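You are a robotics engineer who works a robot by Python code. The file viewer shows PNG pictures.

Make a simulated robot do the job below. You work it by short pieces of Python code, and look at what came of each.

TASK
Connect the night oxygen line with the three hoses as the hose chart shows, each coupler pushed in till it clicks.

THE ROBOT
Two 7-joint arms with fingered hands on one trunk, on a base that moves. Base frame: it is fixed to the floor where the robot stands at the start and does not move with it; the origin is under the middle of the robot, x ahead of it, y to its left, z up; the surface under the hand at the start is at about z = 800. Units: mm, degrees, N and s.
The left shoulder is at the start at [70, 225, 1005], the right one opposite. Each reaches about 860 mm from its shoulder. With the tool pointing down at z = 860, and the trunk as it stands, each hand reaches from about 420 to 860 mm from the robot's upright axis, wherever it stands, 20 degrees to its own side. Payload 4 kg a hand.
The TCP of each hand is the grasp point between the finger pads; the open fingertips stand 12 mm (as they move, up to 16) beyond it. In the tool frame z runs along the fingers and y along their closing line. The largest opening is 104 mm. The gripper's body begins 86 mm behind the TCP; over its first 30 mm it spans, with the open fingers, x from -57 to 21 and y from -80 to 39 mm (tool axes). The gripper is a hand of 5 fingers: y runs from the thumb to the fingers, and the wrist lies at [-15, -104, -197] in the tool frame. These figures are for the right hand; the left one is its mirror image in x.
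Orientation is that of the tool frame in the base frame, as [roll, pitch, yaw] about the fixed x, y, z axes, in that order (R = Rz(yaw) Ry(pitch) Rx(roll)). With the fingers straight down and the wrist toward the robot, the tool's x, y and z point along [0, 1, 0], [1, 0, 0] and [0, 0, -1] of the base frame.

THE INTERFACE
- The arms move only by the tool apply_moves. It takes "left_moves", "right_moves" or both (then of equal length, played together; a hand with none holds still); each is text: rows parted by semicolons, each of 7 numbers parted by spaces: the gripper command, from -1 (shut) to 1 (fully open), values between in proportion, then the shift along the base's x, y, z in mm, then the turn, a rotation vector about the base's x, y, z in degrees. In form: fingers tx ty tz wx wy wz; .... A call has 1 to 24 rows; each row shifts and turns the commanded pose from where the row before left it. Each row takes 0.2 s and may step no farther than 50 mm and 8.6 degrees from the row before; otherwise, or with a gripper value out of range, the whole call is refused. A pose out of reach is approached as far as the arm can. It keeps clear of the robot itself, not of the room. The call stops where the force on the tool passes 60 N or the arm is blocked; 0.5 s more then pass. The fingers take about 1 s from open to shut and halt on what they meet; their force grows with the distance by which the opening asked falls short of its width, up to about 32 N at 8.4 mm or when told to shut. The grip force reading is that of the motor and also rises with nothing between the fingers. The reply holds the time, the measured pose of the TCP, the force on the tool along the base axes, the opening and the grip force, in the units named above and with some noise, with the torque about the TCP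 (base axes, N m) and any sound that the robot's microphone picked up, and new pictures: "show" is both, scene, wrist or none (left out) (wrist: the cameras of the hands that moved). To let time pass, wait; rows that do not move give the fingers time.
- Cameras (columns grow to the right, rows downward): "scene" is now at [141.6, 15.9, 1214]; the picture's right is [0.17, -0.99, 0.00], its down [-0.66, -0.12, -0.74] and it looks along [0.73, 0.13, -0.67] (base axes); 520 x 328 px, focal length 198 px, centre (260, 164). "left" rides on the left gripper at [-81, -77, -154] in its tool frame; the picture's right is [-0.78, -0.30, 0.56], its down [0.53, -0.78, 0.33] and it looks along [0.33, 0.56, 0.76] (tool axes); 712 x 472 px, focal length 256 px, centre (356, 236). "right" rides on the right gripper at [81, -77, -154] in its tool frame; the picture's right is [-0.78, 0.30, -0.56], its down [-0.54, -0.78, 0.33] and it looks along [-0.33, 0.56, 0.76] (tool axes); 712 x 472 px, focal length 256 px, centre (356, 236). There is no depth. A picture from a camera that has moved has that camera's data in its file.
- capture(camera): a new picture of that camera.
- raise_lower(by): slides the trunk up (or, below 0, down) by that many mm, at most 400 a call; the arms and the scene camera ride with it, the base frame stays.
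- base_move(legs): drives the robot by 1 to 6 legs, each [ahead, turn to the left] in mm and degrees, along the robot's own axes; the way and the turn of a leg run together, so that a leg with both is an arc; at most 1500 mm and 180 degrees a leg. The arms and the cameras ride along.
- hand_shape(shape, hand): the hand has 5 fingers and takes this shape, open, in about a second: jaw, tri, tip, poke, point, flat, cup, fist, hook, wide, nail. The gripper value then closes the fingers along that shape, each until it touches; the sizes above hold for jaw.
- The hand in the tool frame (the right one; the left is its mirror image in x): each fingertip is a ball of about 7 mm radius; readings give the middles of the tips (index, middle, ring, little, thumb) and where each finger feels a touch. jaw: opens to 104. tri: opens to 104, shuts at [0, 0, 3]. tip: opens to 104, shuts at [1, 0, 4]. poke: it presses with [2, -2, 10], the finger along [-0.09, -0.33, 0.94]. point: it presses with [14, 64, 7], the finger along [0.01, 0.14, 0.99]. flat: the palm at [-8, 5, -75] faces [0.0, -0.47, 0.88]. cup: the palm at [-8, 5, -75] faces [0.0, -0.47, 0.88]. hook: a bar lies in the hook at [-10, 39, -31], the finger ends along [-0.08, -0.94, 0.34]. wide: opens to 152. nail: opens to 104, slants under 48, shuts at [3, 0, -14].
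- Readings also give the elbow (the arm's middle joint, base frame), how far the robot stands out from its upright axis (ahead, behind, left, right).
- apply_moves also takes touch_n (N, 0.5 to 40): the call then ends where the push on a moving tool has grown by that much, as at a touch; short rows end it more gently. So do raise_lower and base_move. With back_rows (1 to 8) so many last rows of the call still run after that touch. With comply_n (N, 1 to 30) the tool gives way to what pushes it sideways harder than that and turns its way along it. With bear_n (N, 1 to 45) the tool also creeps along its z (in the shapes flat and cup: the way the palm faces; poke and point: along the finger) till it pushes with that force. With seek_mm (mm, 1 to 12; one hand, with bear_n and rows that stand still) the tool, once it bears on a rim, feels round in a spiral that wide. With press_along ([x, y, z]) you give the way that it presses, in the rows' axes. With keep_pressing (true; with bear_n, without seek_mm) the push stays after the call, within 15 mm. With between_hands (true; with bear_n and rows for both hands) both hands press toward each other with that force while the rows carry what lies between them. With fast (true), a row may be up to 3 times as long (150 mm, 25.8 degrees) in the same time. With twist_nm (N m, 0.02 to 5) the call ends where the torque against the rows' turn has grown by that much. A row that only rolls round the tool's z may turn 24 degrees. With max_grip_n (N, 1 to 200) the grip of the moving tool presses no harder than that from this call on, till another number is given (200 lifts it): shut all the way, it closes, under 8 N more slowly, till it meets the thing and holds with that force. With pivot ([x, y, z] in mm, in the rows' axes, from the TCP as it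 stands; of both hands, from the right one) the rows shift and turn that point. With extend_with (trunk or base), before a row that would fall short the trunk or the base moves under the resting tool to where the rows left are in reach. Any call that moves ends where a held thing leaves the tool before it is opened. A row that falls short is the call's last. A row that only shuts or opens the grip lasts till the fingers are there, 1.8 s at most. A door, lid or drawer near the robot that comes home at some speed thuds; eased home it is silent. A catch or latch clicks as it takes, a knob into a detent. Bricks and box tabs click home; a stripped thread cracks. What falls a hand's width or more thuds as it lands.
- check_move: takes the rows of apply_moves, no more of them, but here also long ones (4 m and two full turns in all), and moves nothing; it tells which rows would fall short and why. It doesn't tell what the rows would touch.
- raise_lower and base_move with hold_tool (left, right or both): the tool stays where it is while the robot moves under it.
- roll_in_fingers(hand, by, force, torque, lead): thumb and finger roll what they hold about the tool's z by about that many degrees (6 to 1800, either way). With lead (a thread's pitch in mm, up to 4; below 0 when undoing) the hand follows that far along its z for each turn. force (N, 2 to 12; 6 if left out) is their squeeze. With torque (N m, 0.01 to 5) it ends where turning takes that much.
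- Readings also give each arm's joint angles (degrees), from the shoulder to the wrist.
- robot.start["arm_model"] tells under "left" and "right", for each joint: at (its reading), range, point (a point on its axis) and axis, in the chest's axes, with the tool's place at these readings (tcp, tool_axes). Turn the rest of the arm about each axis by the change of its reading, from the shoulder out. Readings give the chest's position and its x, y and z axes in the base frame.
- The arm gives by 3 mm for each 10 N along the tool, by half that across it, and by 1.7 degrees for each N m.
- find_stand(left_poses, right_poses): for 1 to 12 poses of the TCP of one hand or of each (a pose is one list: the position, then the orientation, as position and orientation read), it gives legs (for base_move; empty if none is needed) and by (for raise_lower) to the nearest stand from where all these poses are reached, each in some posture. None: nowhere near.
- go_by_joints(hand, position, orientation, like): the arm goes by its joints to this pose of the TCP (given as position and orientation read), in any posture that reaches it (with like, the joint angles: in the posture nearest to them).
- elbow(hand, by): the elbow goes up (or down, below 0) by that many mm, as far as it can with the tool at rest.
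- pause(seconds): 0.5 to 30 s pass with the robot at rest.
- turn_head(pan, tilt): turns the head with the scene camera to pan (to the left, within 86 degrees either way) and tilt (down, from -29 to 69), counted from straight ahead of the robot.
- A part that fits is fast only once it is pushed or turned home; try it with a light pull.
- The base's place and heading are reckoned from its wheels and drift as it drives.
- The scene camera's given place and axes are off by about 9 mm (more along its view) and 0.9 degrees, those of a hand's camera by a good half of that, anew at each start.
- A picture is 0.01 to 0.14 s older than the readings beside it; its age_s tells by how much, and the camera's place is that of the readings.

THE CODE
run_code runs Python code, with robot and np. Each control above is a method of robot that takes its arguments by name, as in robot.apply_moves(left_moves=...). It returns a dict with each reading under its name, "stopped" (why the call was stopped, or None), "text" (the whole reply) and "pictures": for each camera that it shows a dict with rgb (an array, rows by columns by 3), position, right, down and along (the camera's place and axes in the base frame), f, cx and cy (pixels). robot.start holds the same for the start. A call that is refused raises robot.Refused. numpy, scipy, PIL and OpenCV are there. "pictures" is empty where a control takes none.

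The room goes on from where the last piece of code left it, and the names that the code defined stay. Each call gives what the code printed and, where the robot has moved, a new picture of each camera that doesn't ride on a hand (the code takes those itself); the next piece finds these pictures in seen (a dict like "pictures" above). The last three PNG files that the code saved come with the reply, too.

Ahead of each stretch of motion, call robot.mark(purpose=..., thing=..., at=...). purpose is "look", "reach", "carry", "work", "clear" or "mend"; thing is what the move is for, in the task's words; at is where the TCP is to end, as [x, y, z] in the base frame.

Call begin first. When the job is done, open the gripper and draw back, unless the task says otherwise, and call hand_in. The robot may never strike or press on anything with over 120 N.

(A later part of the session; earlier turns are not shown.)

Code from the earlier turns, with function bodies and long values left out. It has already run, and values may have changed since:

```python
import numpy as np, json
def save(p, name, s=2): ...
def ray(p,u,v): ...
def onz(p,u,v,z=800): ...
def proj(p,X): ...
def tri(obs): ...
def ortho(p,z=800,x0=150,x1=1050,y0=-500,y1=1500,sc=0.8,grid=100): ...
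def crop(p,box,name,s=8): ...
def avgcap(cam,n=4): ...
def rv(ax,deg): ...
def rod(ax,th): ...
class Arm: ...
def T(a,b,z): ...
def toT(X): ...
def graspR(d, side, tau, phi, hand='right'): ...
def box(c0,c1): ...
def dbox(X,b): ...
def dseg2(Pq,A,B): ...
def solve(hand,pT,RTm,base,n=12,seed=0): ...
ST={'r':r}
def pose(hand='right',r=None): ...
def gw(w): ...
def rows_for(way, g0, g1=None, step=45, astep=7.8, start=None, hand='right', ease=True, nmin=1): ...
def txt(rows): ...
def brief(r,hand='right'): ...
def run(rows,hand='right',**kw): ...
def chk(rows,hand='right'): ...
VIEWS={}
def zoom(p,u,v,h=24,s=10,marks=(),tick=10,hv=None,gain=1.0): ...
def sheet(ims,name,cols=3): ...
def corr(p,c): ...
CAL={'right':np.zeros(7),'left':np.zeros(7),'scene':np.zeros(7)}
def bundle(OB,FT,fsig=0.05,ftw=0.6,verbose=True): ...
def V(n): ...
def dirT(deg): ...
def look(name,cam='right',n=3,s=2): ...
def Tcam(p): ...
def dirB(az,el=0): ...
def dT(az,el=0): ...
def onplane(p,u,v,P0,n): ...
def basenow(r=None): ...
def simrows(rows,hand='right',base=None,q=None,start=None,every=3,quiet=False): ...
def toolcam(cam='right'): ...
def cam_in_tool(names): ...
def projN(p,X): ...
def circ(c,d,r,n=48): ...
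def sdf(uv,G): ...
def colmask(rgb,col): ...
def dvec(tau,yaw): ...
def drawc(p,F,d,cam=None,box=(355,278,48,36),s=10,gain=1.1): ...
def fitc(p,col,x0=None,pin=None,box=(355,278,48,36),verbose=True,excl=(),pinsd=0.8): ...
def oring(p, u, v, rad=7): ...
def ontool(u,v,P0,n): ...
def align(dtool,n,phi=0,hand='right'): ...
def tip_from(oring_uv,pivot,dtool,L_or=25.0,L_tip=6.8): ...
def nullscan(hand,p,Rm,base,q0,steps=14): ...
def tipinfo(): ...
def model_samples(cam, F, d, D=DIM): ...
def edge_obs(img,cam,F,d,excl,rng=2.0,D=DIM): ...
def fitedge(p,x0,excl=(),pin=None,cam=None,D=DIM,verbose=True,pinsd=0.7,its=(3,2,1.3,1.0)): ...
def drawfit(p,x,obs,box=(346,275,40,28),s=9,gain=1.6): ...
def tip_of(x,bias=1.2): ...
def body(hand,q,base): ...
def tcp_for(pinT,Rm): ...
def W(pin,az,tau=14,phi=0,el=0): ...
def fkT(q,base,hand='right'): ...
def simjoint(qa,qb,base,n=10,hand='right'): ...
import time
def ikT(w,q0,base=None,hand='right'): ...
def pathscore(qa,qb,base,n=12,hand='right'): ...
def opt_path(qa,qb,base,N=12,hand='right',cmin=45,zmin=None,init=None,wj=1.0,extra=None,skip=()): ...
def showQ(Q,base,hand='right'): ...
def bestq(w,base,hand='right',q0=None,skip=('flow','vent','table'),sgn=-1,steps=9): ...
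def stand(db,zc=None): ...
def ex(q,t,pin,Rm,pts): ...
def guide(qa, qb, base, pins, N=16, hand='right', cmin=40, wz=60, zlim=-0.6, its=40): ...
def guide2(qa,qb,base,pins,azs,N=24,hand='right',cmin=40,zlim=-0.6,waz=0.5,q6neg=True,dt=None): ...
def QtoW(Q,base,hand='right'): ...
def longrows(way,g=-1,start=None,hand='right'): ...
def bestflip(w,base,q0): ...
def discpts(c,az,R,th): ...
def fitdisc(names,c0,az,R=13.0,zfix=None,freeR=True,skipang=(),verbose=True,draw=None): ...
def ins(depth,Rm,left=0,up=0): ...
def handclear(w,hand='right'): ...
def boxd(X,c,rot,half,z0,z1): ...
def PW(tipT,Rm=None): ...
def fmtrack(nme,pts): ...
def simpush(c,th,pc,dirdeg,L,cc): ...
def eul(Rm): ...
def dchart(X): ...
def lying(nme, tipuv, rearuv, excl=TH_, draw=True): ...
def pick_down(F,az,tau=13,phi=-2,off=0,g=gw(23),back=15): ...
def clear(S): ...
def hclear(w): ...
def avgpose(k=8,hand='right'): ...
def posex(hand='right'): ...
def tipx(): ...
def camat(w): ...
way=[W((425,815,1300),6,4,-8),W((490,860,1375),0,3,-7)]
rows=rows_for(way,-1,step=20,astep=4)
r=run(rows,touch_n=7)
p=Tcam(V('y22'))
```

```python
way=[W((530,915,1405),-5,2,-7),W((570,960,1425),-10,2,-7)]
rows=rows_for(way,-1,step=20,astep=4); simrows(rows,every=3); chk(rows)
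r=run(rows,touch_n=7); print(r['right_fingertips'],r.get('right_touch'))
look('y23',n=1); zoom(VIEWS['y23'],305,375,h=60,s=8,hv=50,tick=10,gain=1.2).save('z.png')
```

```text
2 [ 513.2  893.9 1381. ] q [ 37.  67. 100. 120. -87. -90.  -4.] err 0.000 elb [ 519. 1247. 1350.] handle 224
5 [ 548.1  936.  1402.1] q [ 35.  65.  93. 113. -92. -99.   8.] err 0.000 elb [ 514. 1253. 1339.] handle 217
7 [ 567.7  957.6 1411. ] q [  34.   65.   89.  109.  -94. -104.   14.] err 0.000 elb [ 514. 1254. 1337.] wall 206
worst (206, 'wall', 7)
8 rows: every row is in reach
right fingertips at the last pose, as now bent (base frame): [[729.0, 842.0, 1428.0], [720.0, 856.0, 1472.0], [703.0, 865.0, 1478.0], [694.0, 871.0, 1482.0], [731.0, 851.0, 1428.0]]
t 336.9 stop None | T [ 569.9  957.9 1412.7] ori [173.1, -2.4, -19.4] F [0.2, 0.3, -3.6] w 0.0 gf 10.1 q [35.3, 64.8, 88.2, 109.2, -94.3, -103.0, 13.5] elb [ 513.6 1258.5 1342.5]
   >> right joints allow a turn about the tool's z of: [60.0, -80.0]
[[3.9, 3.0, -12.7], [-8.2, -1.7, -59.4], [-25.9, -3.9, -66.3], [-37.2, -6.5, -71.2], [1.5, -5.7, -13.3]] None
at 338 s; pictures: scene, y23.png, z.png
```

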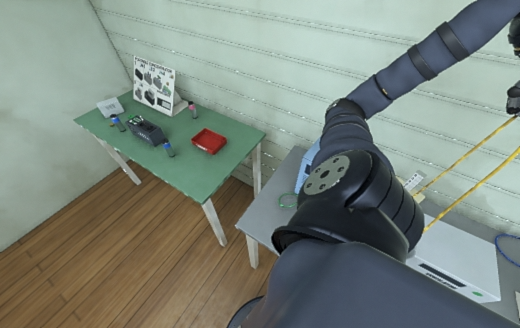

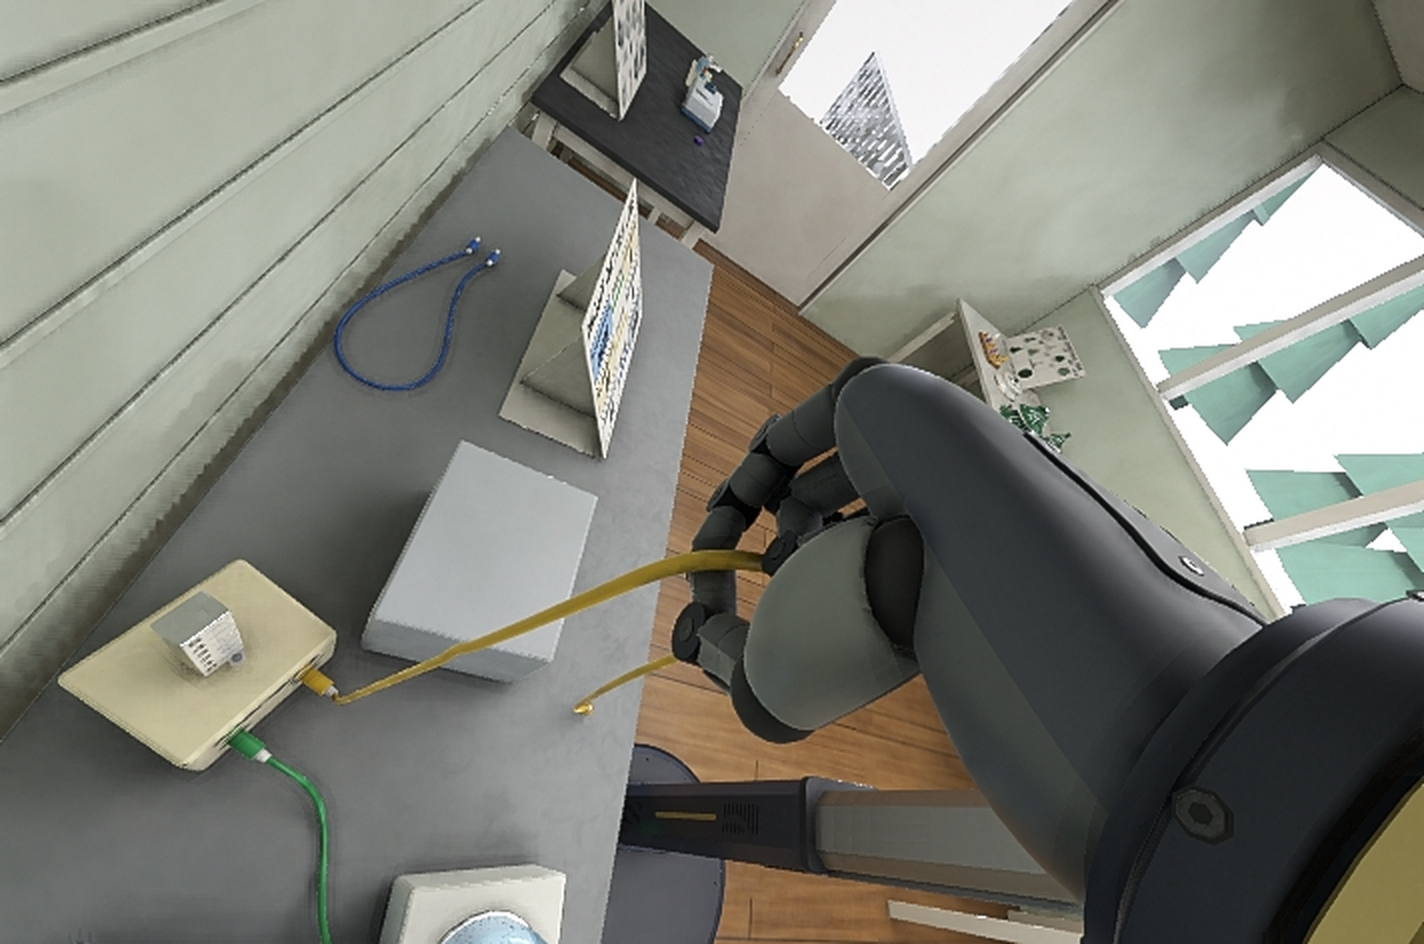

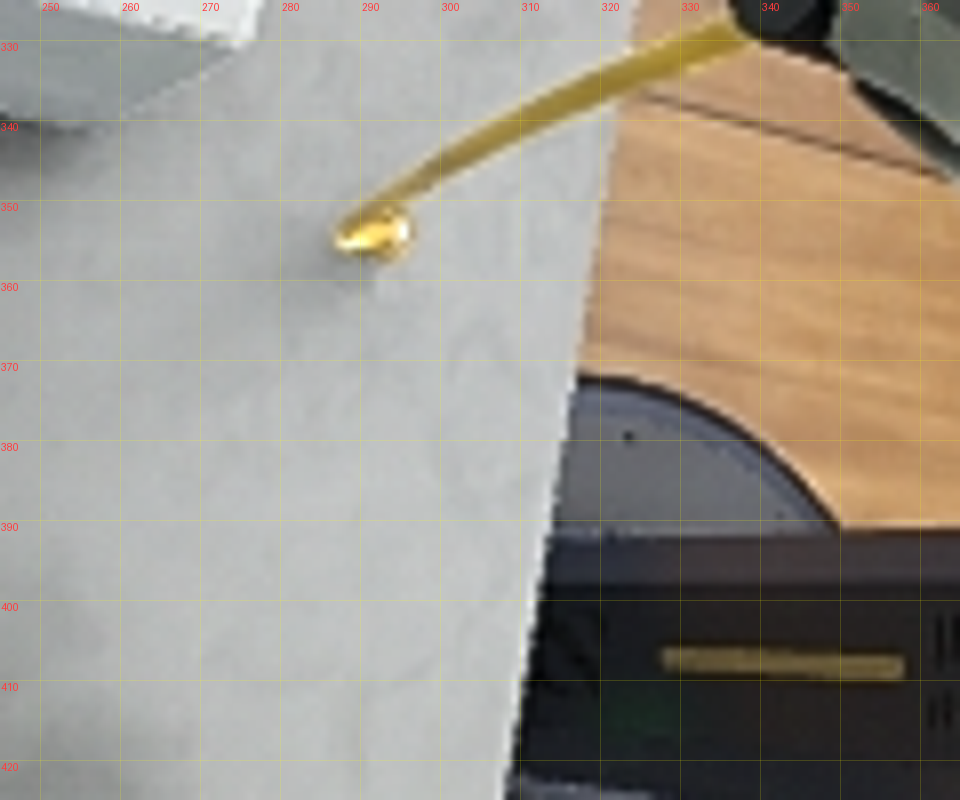

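```python
p=Tcam(V('y23')); print('coupler',onz(p,295,354,806),onz(p,288,355,840))
for nm,u,v in [('TBL',58,681),('TBR',239,559),('TFR',337,632),('TFL',186,768)]: print(nm,onz(p,u/2,v/2,902))
way=[W((615,985,1445),-10,2,-10),W((650,1000,1455),-10,2,-10)]
rows=rows_for(way,-1,step=15,astep=4); simrows(rows,every=3); chk(rows)
r=run(rows,touch_n=4.5); print(r['right_fingertips'],r.get('right_touch'))
look('y24',n=1); zoom(VIEWS['y24'],270,370,h=60,s=8,hv=50,tick=10,gain=1.2).save('z.png')
```

```text
coupler [366.7 895.3 806. ] [398.2 907.5 840. ]
TBL [848.1 974.8 902. ]
TBR [794.2 848.4 902. ]
TFR [687.9 893.3 902. ]
TFL [ 740.6 1021.4  902. ]
2 [ 596.3  973.6 1425. ] q [  34.   65.   85.  103.  -95. -106.   18.] err 0.000 elb [ 517. 1254. 1341.] wall 177
5 [ 629.5  989.6 1436.4] q [  34.   67.   81.   95.  -94. -109.   24.] err 0.000 elb [ 520. 1250. 1349.] wall 143
7 [ 647.6  996.9 1441.1] q [  34.   68.   80.   91.  -92. -111.   28.] err 0.000 elb [ 523. 1246. 1355.] wall 125
worst (125, 'wall', 7)
8 rows: every row is in reach
right fingertips at the last pose, as now bent (base frame): [[813.0, 867.0, 1456.0], [805.0, 884.0, 1500.0], [788.0, 893.0, 1505.0], [779.0, 900.0, 1510.0], [814.0, 876.0, 1455.0]]
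t 346.3 stop stopped in row 8 (right hand): the force on the tool changed by as much as was asked; the commanded pose now lies on the row's line, as far along as the tool got | T [ 647.4  995.9 1442.3] ori [170.1, -1.6, -19.8] F [1.5, -0.7, -4.7] w 0.0 gf 9.9 q [51.6, 66.9, 70.7, 90.4, -99.2, -103.8, 28.6] elb [ 520.1 1276.1 1376.6]
   >> right joints allow a turn about the tool's z of: [50.0, -170.0] | stopped in row 8 (right hand): the force on the tool changed by as much as was asked; the commanded pose now lies on the row's line, as far along as the tool got
[[3.9, 3.0, -12.7], [-8.2, -1.7, -59.4], [-25.9, -3.9, -66.3], [-37.2, -6.5, -71.2], [1.5, -5.7, -13.3]] None
at 347 s; pictures: scene, y24.png, z.png
```

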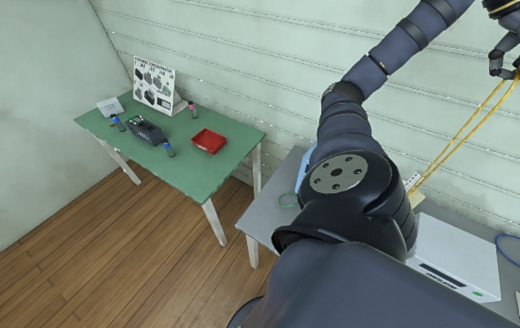

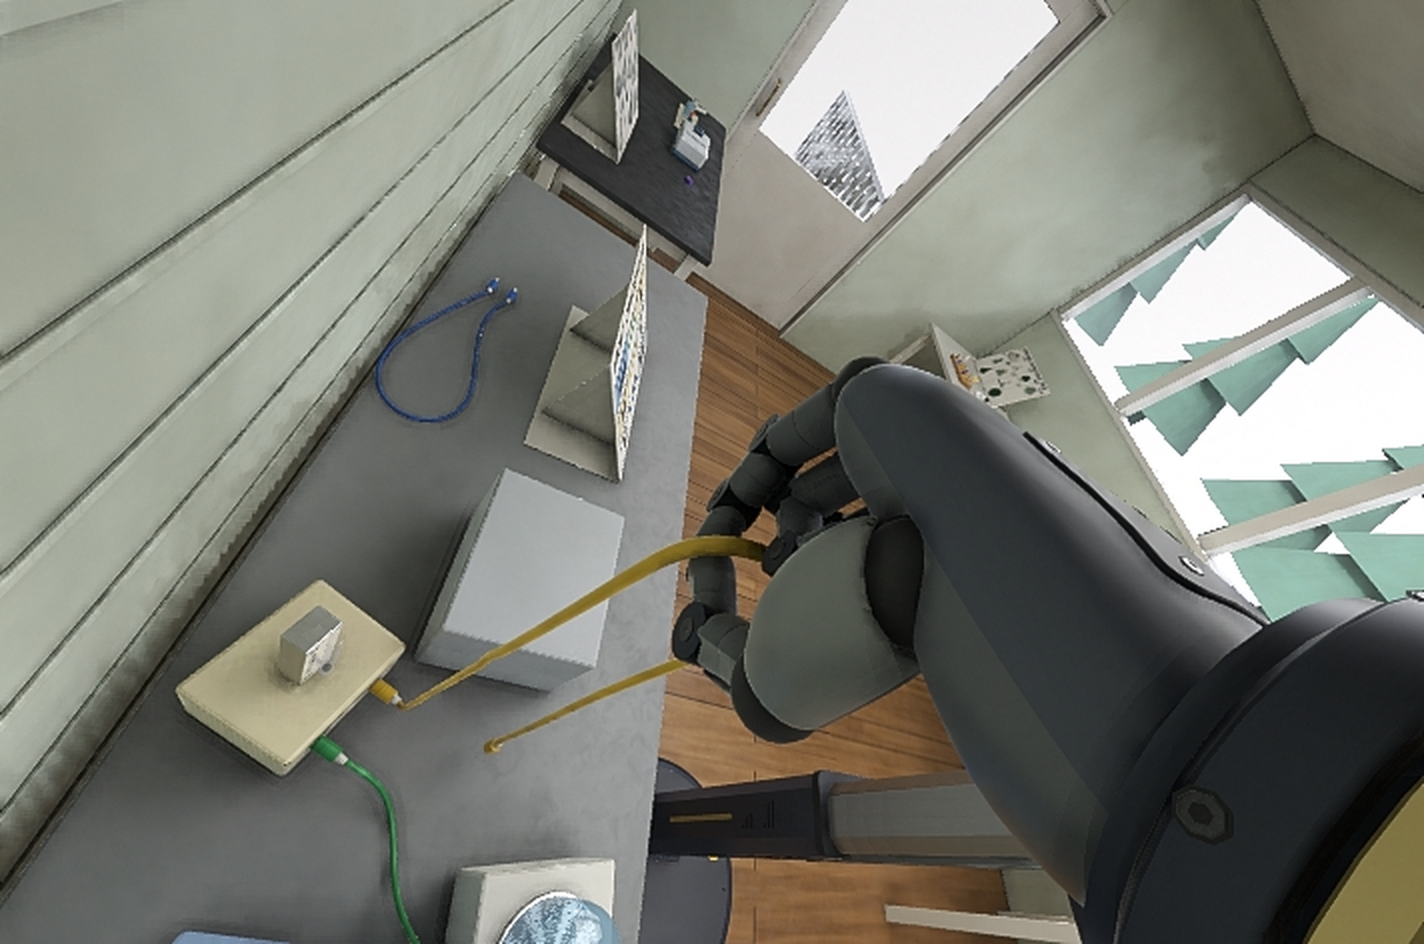

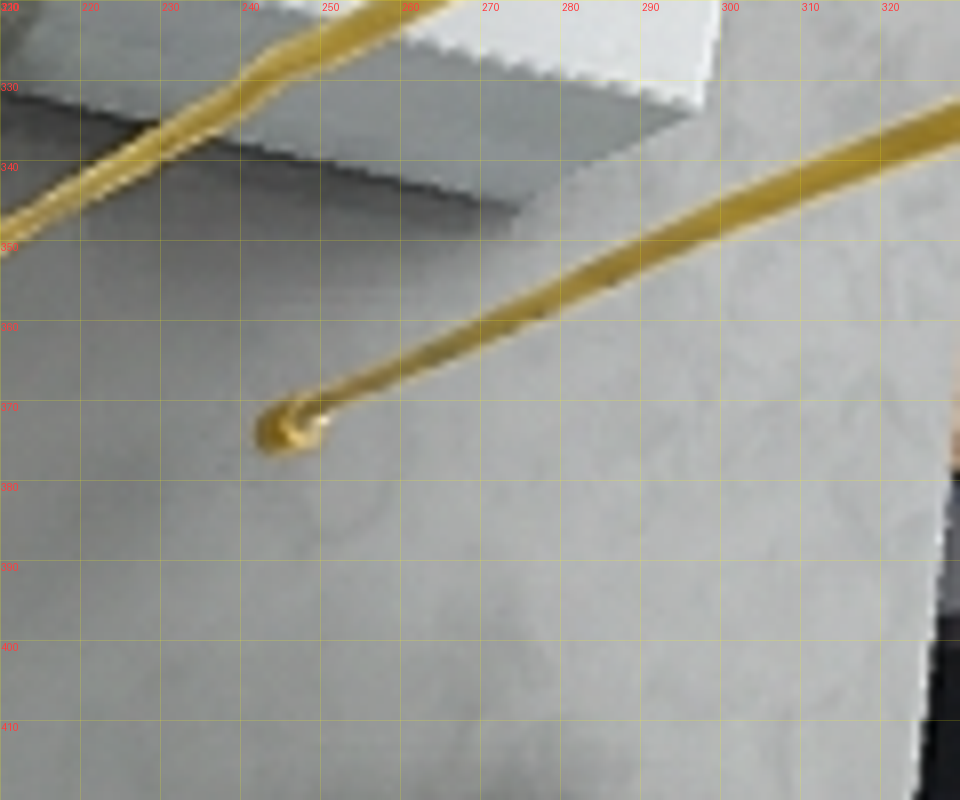

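```python
def ycent(p,box):
    u0,v0,u1,v1=box; im=p['rgb'][v0:v1,u0:u1].astype(float); m=(im[...,0]-im[...,2]>45)&(im[...,1]-im[...,2]>30)
    ys,xs=np.nonzero(m); k=xs<=xs.min()+5
    return u0+xs[k].mean()+.5,v0+ys[k].mean()+.5
ims=[]
for i in range(8):
    c=robot.capture(camera='right')['pictures']['right']; pc=Tcam(corr(c,CAL['right']))
    u,v=ycent(c,(210,358,320,420)); print(i,round(u,1),round(v,1),np.round(onz(pc,u,v,820)),np.round(onz(pc,u,v,900))); time.sleep(0.15)
    ims.append(zoom(c,255,372,h=36,s=6,hv=28))
print(pc['position']); sheet(ims,'z.png',4)
```

```text
0 227.6 379.2 [579. 985. 820.] [596. 995. 900.]
1 225.5 380.2 [583. 988. 820.] [599. 997. 900.]
2 223.6 380.7 [587. 989. 820.] [603. 999. 900.]
3 223.6 380.9 [587. 990. 820.] [603. 999. 900.]
4 224.3 380.6 [586. 989. 820.] [602. 998. 900.]
5 224.3 380.6 [586. 989. 820.] [602. 998. 900.]
6 224.2 380.7 [586. 989. 820.] [601. 999. 900.]
7 224.3 380.6 [586. 989. 820.] [601. 998. 900.]
[ 734.1 1078.7 1579.1]
at 352 s; pictures: z.png
```

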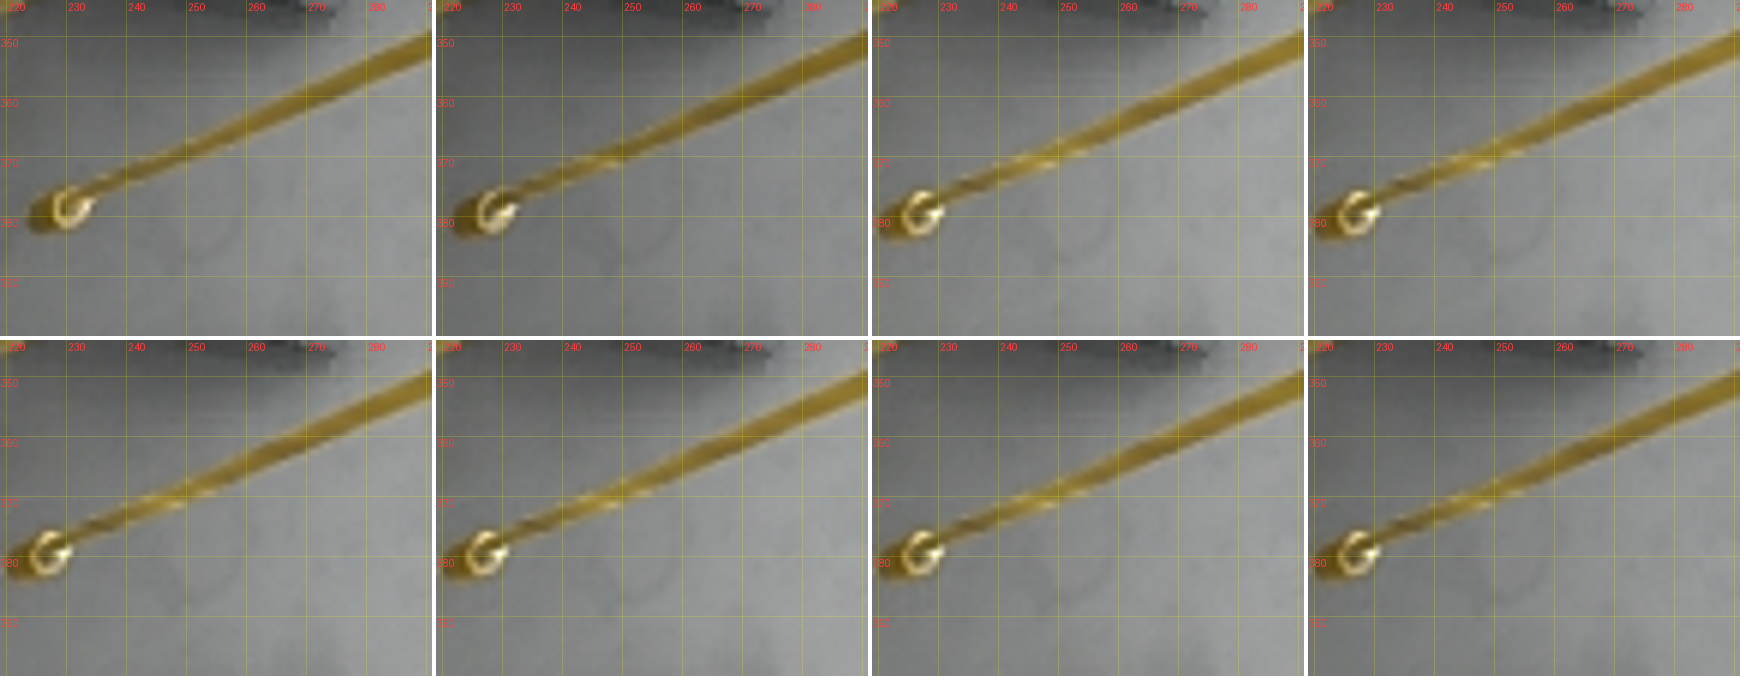

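```python
wayL=[W((632,997,1412),-10,2,-10),W((555,992,1362),-10,2,-12),W((455,985,1295),-12,0,-16),W((385,930,1215),-15,-3,-22),W((375,830,1120),-15,-3,-26),W((400,700,1000),-12,0,-26),W((420,590,880),-10,0,-24)]
rows=rows_for(wayL,-1,step=35,astep=5); simrows(rows,every=2); chk(longrows(wayL))
```

```text
1 [ 626.6  993.6 1394.3] q [  50.   59.   78.  100. -100.  -97.   28.] err 0.000 elb [ 502. 1306. 1345.] wall 146
3 [ 568.2  989.5 1357.4] q [  49.   50.   84.  115. -100.  -90.   22.] err 0.000 elb [ 476. 1333. 1311.] wall 204
5 [ 508.6  986.  1320.8] q [ 47.  42.  90. 128. -99. -84.  18.] err 0.000 elb [ 445. 1354. 1280.] conc 205
7 [ 452.6  980.9 1282.3] q [ 45.  33.  98. 138. -95. -79.  17.] err 0.000 elb [ 408. 1372. 1252.] conc 206
9 [ 403.8  954.5 1238. ] q [ 43.  27. 112. 143. -86. -71.  19.] err 0.000 elb [ 377. 1374. 1226.] conc 210
11 [ 377.1  915.8 1191.6] q [ 39.  25. 129. 141. -76. -63.  23.] err 0.000 elb [ 362. 1359. 1203.] conc 209
13 [ 368.3  865.5 1144.6] q [ 32.  25. 143. 133. -67. -56.  26.] err 0.000 elb [ 357. 1326. 1180.] cap 181
15 [ 372.2  813.3 1097.8] q [ 17.  14. 147. 121. -61. -61.  38.] err 0.000 elb [ 300. 1261. 1130.] cap 142
17 [ 382.2  762.8 1052.2] q [  6.   7. 147. 108. -55. -62.  48.] err 0.000 elb [ 262. 1201. 1113.] vent 124
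19 [ 392.6  712.5 1006.2] q [ -3.   5. 147.  93. -52. -57.  58.] err 0.000 elb [ 249. 1151. 1113.] vent 83
21 [401.7 664.6 957.9] q [-12.   6. 147.  75. -53. -50.  67.] err 0.000 elb [ 253. 1101. 1122.] vent 53
23 [410.3 618.4 907.6] q [-23.   9. 147.  50. -60. -42.  82.] err 0.000 elb [ 273. 1043. 1147.] vent 31
25 [416.6 583.8 867.4] q [-43.  19. 140.   4. -77. -33. 120.] err 0.021 elb [ 327.  964. 1223.] vent 11
worst (11, 'vent', 25)
7 rows: right hand would fall short: row 7 (row 7: the arm is stretched; short by 4.0 mm and 0.0 degrees; the last pose is in reach with the trunk moved by -100.0 mm; with extend_with the robot looks for a place from which the rows are in reach)
right fingertips at the last pose, as now bent (base frame): [[515.0, 504.0, 880.0], [512.0, 530.0, 920.0], [496.0, 541.0, 926.0], [487.0, 548.0, 929.0], [516.0, 513.0, 878.0]]
at 352 s; pictures: scene
```

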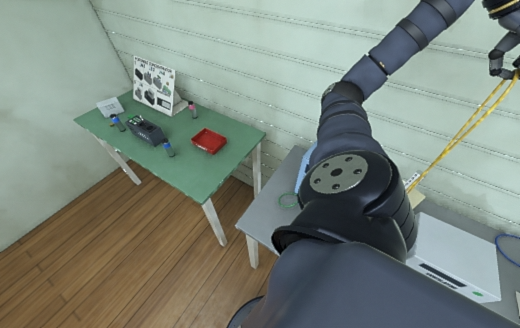

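```python
robot.mark(purpose='mend',thing='lay the yellow hose down on the table',at=[float(v) for v in wayL[-1][0]])
rows=rows_for(wayL[:3],-1,step=18,astep=5)
r=run(rows); look('y25',n=1)
```

```text
t 356.0 stop None | T [ 448.9  981.8 1280.4] ori [164.0, -0.5, -22.1] F [-0.6, 0.1, 0.4] w 0.0 gf 10.0 q [45.1, 32.6, 97.7, 139.0, -94.6, -78.9, 17.9] elb [ 399.8 1373.9 1249.7]
   >> right joints allow a turn about the tool's z of: [170.0, -10.0]
at 356 s; pictures: scene, y25.png
```

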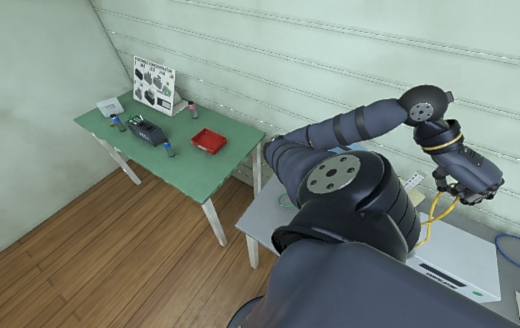

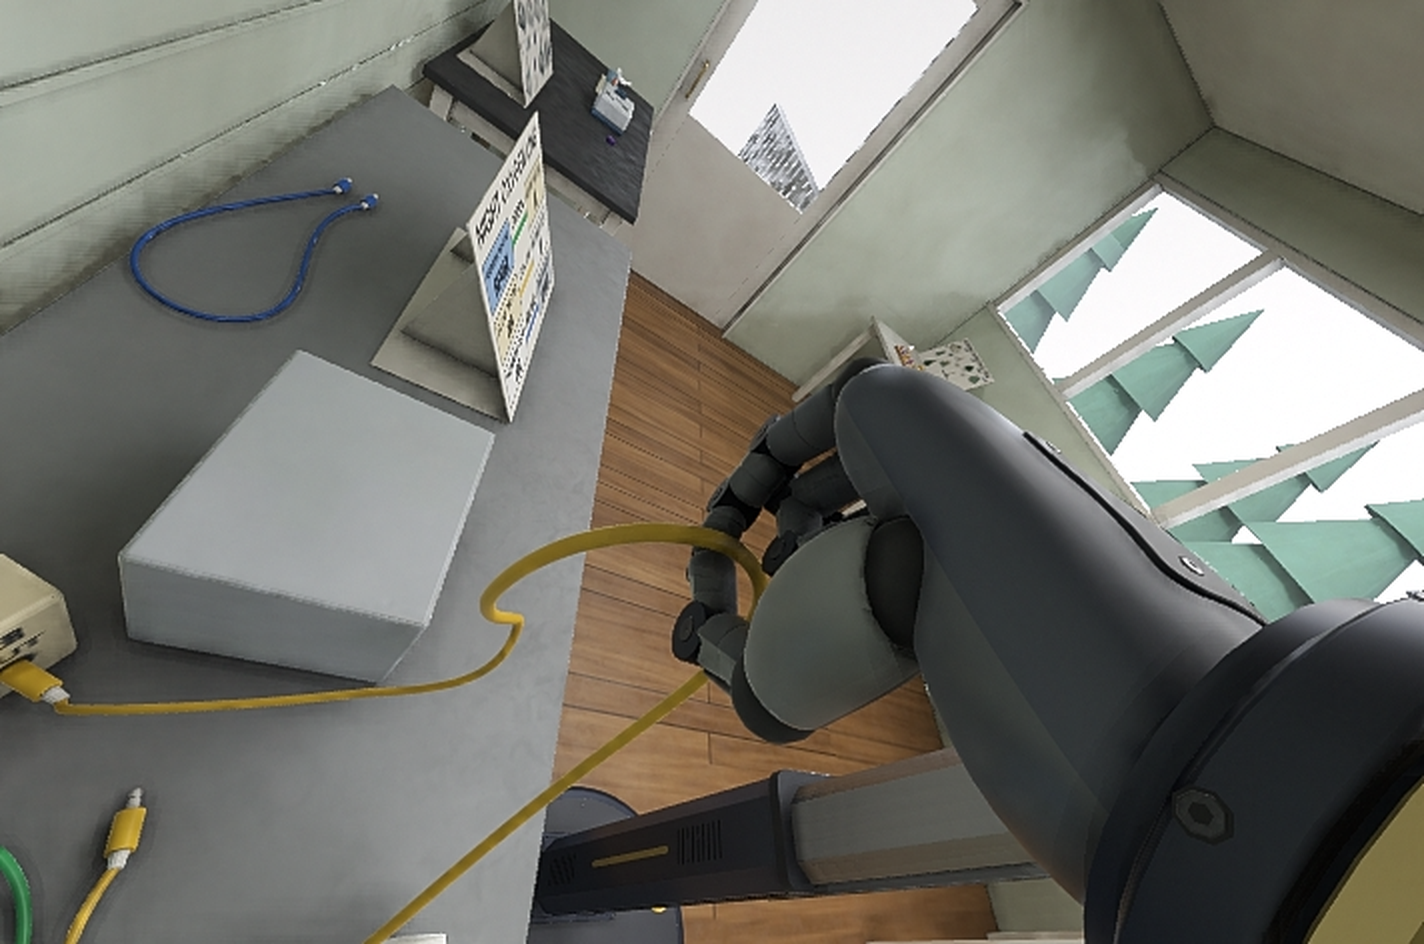

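```python
p=Tcam(V('y25')); print('tip',onz(p,137/2,790/2,806),'tail',onz(p,113/2,866/2,806),'hose',onz(p,72/2,940/2,805),'green',onz(p,25/2,900/2,805))
way=[W((432,965,1345),-12,0,-12),W((410,945,1385),-14,0,-8)]
rows=rows_for(way,-1,step=15,astep=5); simrows(rows,every=2); chk(rows)
print([np.round(proj(camat(way[-1]),T(*pt))) for pt in [(500,985,805),(600,1000,805)]])
r=run(rows); look('y26',n=1)
```

```text
tip [606.  985.2 806. ] tail [ 595.1 1029.3  806. ] hose [ 594.2 1066.8  805. ] green [ 627.  1046.6  805. ]
1 [ 442.6  974.9 1298.8] q [ 46.  38.  96. 140. -95. -80.  12.] err 0.000 elb [ 424. 1361. 1264.] conc 204
3 [ 433.2  965.7 1321.9] q [ 46.  44.  93. 140. -96. -82.   5.] err 0.000 elb [ 452. 1344. 1285.] conc 206
5 [ 422.7  955.9 1344. ] q [ 47.  52.  91. 139. -98. -84.  -2.] err 0.000 elb [ 478. 1322. 1310.] conc 216
7 [ 410.6  945.6 1365.4] q [  47.   59.   89.  138. -100.  -86.   -7.] err 0.000 elb [ 500. 1296. 1336.] handle 223
8 [ 407.1  942.7 1371.1] q [  47.   61.   89.  138. -100.  -87.   -9.] err 0.000 elb [ 505. 1289. 1343.] handle 226
worst (204, 'conc', 1)
9 rows: every row is in reach
right fingertips at the last pose, as now bent (base frame): [[569.0, 854.0, 1386.0], [563.0, 869.0, 1430.0], [548.0, 879.0, 1437.0], [539.0, 886.0, 1442.0], [571.0, 863.0, 1386.0]]
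[array([137., 384.]), array([ 61., 391.])]
t 358.2 stop None | T [ 409.1  941.  1372.8] ori [172.2, 0.1, -23.6] F [-0.7, -0.9, 0.0] w 0.0 gf 10.0 q [47.5, 61.9, 88.1, 137.3, -100.0, -86.7, -9.2] elb [ 506.8 1286.5 1345.4]
   >> right joints allow a turn about the tool's z of: [100.0, -30.0]
at 359 s; pictures: scene, y26.png
```

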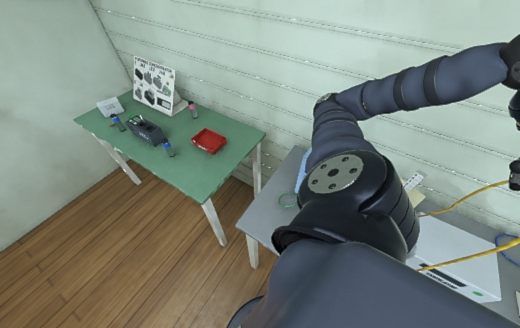

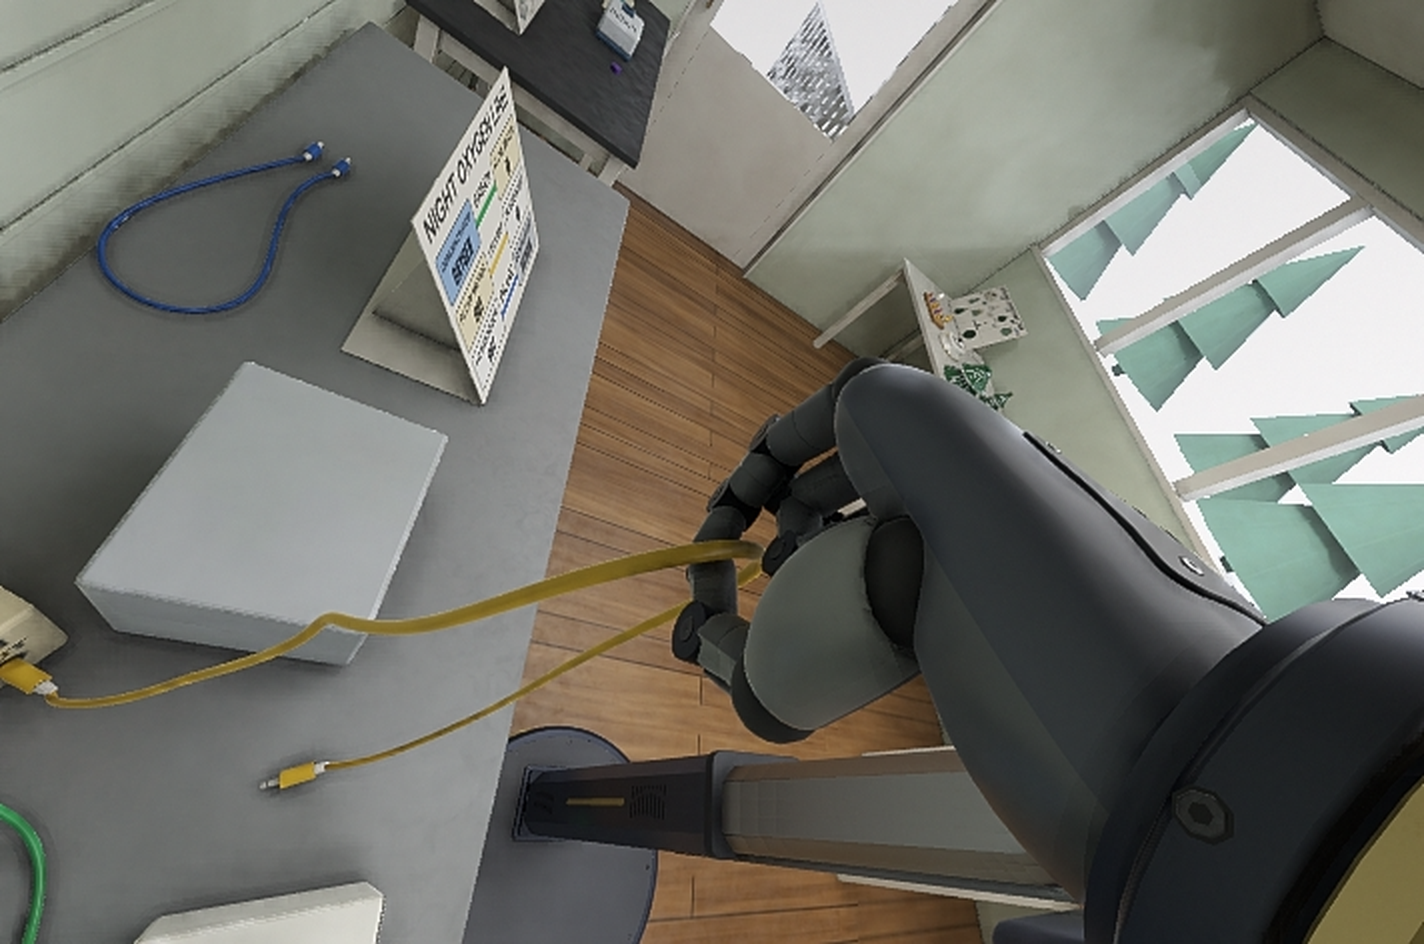

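```python
p=Tcam(V('y26')); print('tip',onz(p,260/2,787/2,806),'tail',onz(p,327/2,767/2,806))
way=[W((405,905,1290),-16,0,-12),W((410,880,1170),-20,0,-14),W((410,860,1070),-22,0,-14)]
rows=rows_for(way,-1,step=24,astep=5); simrows(rows,every=3); chk(rows)
r=run(rows); look('y27',n=1)
```

```text
tip [ 507.4 1001.   806. ] tail [460.9 982.1 806. ]
2 [ 402.6  916.2 1318.5] q [ 50.  57. 100. 140. -91. -75.  -5.] err 0.000 elb [ 496. 1307. 1330.] handle 221
5 [ 402.8  895.8 1252.3] q [ 52.  53. 115. 138. -82. -61.   3.] err 0.000 elb [ 482. 1326. 1317.] handle 220
8 [ 405.4  881.9 1183.5] q [ 53.  51. 129. 133. -77. -49.  12.] err 0.000 elb [ 474. 1332. 1309.] conc 216
11 [ 407.   868.3 1114.8] q [ 50.  52. 144. 125. -75. -39.  20.] err 0.000 elb [ 476. 1322. 1300.] vent 178
14 [ 406.2  856.8 1056.5] q [ 74.  78. 147. 117. -47.  -5. -19.] err 0.000 elb [ 533. 1237. 1405.] vent 122
worst (122, 'vent', 14)
15 rows: every row is in reach
right fingertips at the last pose, as now bent (base frame): [[552.0, 773.0, 1070.0], [551.0, 793.0, 1112.0], [537.0, 805.0, 1119.0], [530.0, 814.0, 1123.0], [555.0, 781.0, 1069.0]]
t 365.4 stop None | T [ 405.8  857.2 1055.9] ori [165.7, -0.2, -32.2] F [-0.2, 1.0, 0.4] w 0.0 gf 10.2 q [74.8, 78.3, 147.4, 116.2, -36.9, -3.6, -29.0] elb [ 530.  1233.3 1409.6]
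   >> right joints allow a turn about the tool's z of: [0.0, 0.0]
at 366 s; pictures: scene, y27.png
```

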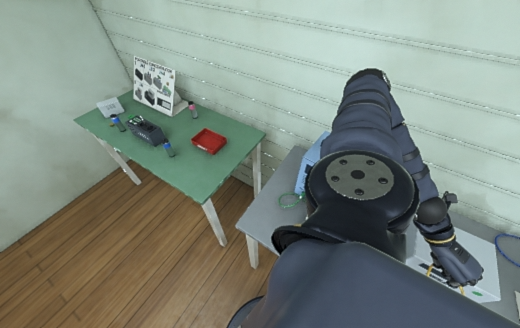

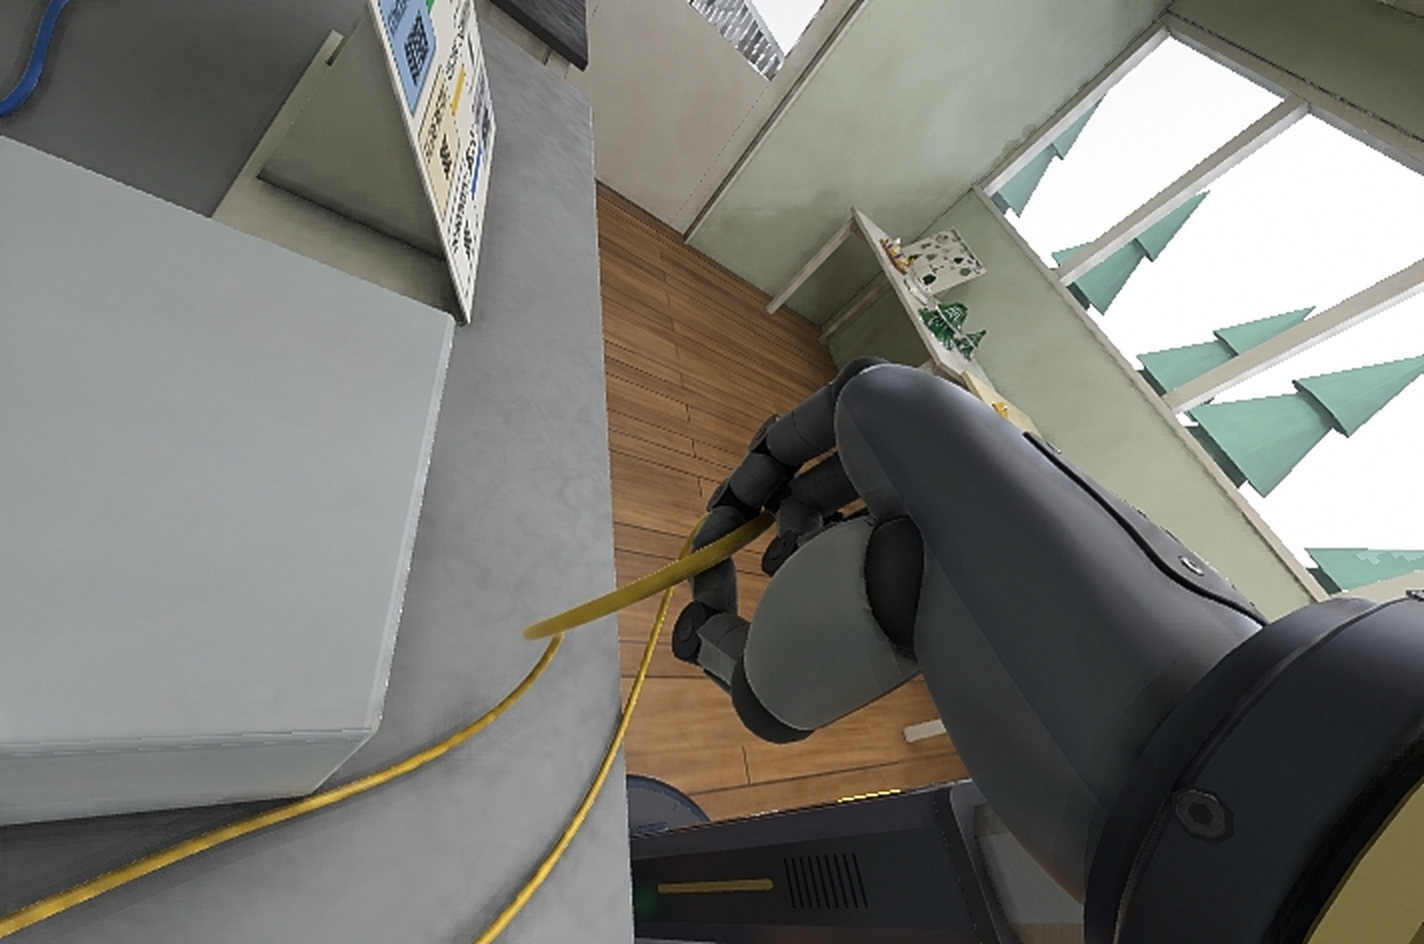

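```python
p=Tcam(V('y27'))
for uv in [(480,942),(560,850),(620,740),(320,800),(450,742)]: print(uv,np.round(onz(p,uv[0]/2,uv[1]/2,804)))
way=[W((430,740,1030),-15,4,-16),W((440,630,985),-8,8,-18),W((465,565,965),-4,10,-18)]
rows=rows_for(way,-1,step=26,astep=5); q,st=simrows(rows,every=2); chk(rows)
w=W((470,560,830),-4,10,-18); print(hclear(w))
for m,qq,el,e,S in nullscan('right',*pose(),basenow(),np.array(ST['r']['right_joint angles']),steps=24)[::3]: print(round(m),np.round(qq),np.round(el))
```

```text
(480, 942) [386. 968. 804.]
(560, 850) [340. 934. 804.]
(620, 740) [292. 874. 804.]
(320, 800) [474. 891. 804.]
(450, 742) [413. 867. 804.]
1 [ 412.3  821.  1045.2] q [  80.   90.  147.  111.   48.   -9. -122.] err 0.000 elb [ 538. 1172. 1426.] vent 109
3 [ 420.6  774.8 1030.3] q [  85.  102.  146.  103.   53.  -17. -137.] err 0.000 elb [ 529. 1107. 1431.] vent 93
5 [ 428.5  729.1 1014.1] q [  90.  111.  143.   95.   51.  -21. -143.] err 0.000 elb [ 511. 1055. 1424.] vent 75
7 [433.  683.6 995.2] q [  96.  120.  141.   85.   46.  -24. -146.] err 0.000 elb [ 486. 1010. 1408.] vent 57
9 [436.9 638.1 976.5] q [ 101.  129.  139.   73.   42.  -24. -149.] err 0.000 elb [ 456.  973. 1385.] vent 40
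11 [448.6 593.4 961.4] q [ 106.  137.  136.   58.   42.  -20. -155.] err 0.000 elb [ 423.  948. 1356.] vent 25
13 [464.8 559.6 951.6] q [ 113.  143.  129.   40.   52.  -13. -165.] err 0.000 elb [ 393.  939. 1321.] vent 39
worst (25, 'vent', 11)
14 rows: every row is in reach
right fingertips at the last pose, as now bent (base frame): [[557.0, 472.0, 966.0], [542.0, 494.0, 1005.0], [525.0, 502.0, 1008.0], [514.0, 507.0, 1010.0], [557.0, 481.0, 964.0]]
{'vent': -18, 'chart': 15}
-34 [ 204.   79.   33.  116.   76.  -20. -154.] [ 534. 1148. 1481.]
-8 [ 178.   83.   55.  116.   74.  -14. -149.] [ 538. 1175. 1463.]
18 [ 152.   84.   79.  116.   71.  -11. -144.] [ 538. 1188. 1453.]
28 [ 126.   84.  103.  116.   67.   -8. -139.] [ 538. 1198. 1444.]
22 [ 102.   83.  125.  116.   57.   -6. -127.] [ 538. 1209. 1434.]
10 [  88.   82.  137.  116.   37.   -4. -106.] [ 537. 1219. 1425.]
5 [ 82.  81. 142. 116.  13.  -3. -80.] [ 536. 1225. 1419.]
2 [ 78.  80. 145. 116. -12.  -3. -55.] [ 535. 1229. 1414.]
-2 [ 74.  78. 149. 116. -37.  -4. -29.] [ 533. 1235. 1408.]
-6 [ 67.  76. 153. 116. -60.  -6.  -4.] [ 530. 1246. 1395.]
-11 [ 53.  65. 158. 116. -75. -17.  18.] [ 511. 1279. 1347.]
-9 [ 39.  46. 156. 116. -74. -39.  31.] [ 450. 1311. 1253.]
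-1 [ 25.  26. 148. 116. -67. -62.  41.] [ 361. 1296. 1169.]
11 [ 11.   8. 136. 116. -57. -82.  53.] [ 269. 1234. 1119.]
16 [ -5.  -5. 122. 116. -44. -99.  67.] [ 196. 1147. 1112.]
4 [ -22.  -13.  106.  116.  -29. -111.   83.] [ 153. 1057. 1141.]
-2 [ -40.  -15.   90.  116.  -10. -117.  102.] [ 140.  979. 1191.]
at 366 s; pictures: scene
```

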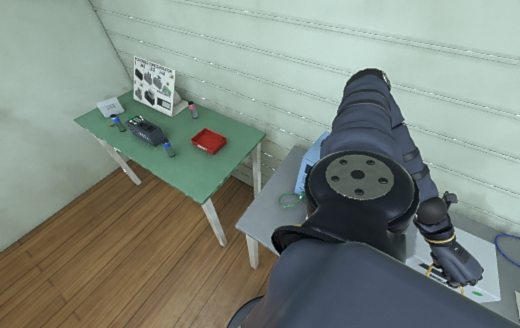

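```python
qn=np.array(ST['r']['right_joint angles']); base=basenow()
for pin,az,tau,phi in [((425,700,1000),-5,12,-14),((440,640,960),0,14,-14)]:
    w=W(pin,az,tau,phi); q,e=ikT(w,np.array([-3,5,140,93,-52,-57,58.]))
    for m,qq,el,e,S in nullscan('right',w[0],w[1],base,q,steps=6)[::2]:
        xs=np.array([fkT(qn+(qq-qn)*t,base)[0] for t in np.linspace(0,1,11)]); ln=np.linalg.norm(np.diff(xs,axis=0),axis=1).sum()
        print(round(m),np.round(qq),np.round(el),'len',round(ln),'mid',np.round(xs[5]),pathscore(qn,qq,base))
```

```text
2 [-39. -21. 104.  90.  -8. -61.  91.] [ 109.  983. 1198.] len 1001 mid [ 753.  916. 1217.] (np.float64(38.0325419185242), 'vent')
6 [-28. -17. 119.  90. -12. -59.  77.] [ 129. 1026. 1162.] len 817 mid [ 711.  887. 1164.] (np.float64(39.19594769862249), 'vent')
13 [-18. -10. 133.  90. -16. -56.  63.] [ 165. 1068. 1134.] len 666 mid [ 669.  867. 1120.] (np.float64(39.05781945965339), 'vent')
0 [-11.  -1. 147.  90. -20. -52.  48.] [ 214. 1107. 1119.] len 548 mid [ 629.  854. 1085.] (np.float64(38.54974111954755), 'vent')
-12 [ -5.  10. 159.  90. -22. -48.  33.] [ 272. 1136. 1120.] len 457 mid [ 594.  844. 1060.] (np.float64(38.29134190989807), 'vent')
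-24 [ -2.  21. 171.  90. -22. -43.  16.] [ 331. 1153. 1136.] len 387 mid [ 563.  835. 1042.] (np.float64(39.25552017870991), 'vent')
-36 [ -2.  33. 183.  90. -21. -39.  -1.] [ 385. 1157. 1163.] len 333 mid [ 536.  829. 1029.] (np.float64(40.572759874035114), 'vent')
8 [-45. -15.  98.  68.  -4. -42.  93.] [ 144.  952. 1214.] len 1217 mid [ 815.  937. 1229.] (np.float64(-9.714486796564074), 'vent')
11 [-36. -12. 115.  68.  -7. -41.  78.] [ 157.  985. 1182.] len 1023 mid [ 776.  899. 1176.] (np.float64(-6.229429265928388), 'vent')
16 [-28.  -7. 130.  68.  -9. -40.  63.] [ 183. 1017. 1157.] len 859 mid [ 735.  872. 1128.] (np.float64(-4.623162703860771), 'vent')
2 [-22.   0. 145.  68. -11. -38.  47.] [ 219. 1046. 1141.] len 725 mid [ 695.  852. 1088.] (np.float64(-4.26234813219321), 'vent')
-13 [-18.   8. 160.  68. -12. -36.  31.] [ 263. 1069. 1136.] len 621 mid [ 658.  839. 1056.] (np.float64(-4.642445720144906), 'vent')
-27 [-15.  17. 174.  68. -12. -34.  14.] [ 309. 1082. 1143.] len 541 mid [ 624.  830. 1029.] (np.float64(-5.587371685384255), 'vent')
-41 [-16.  26. 188.  68. -11. -32.  -4.] [ 352. 1087. 1160.] len 480 mid [ 594.  824. 1007.] (np.float64(-7.1483636481667645), 'vent')
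at 366 s; pictures: none, as the robot has not moved
```

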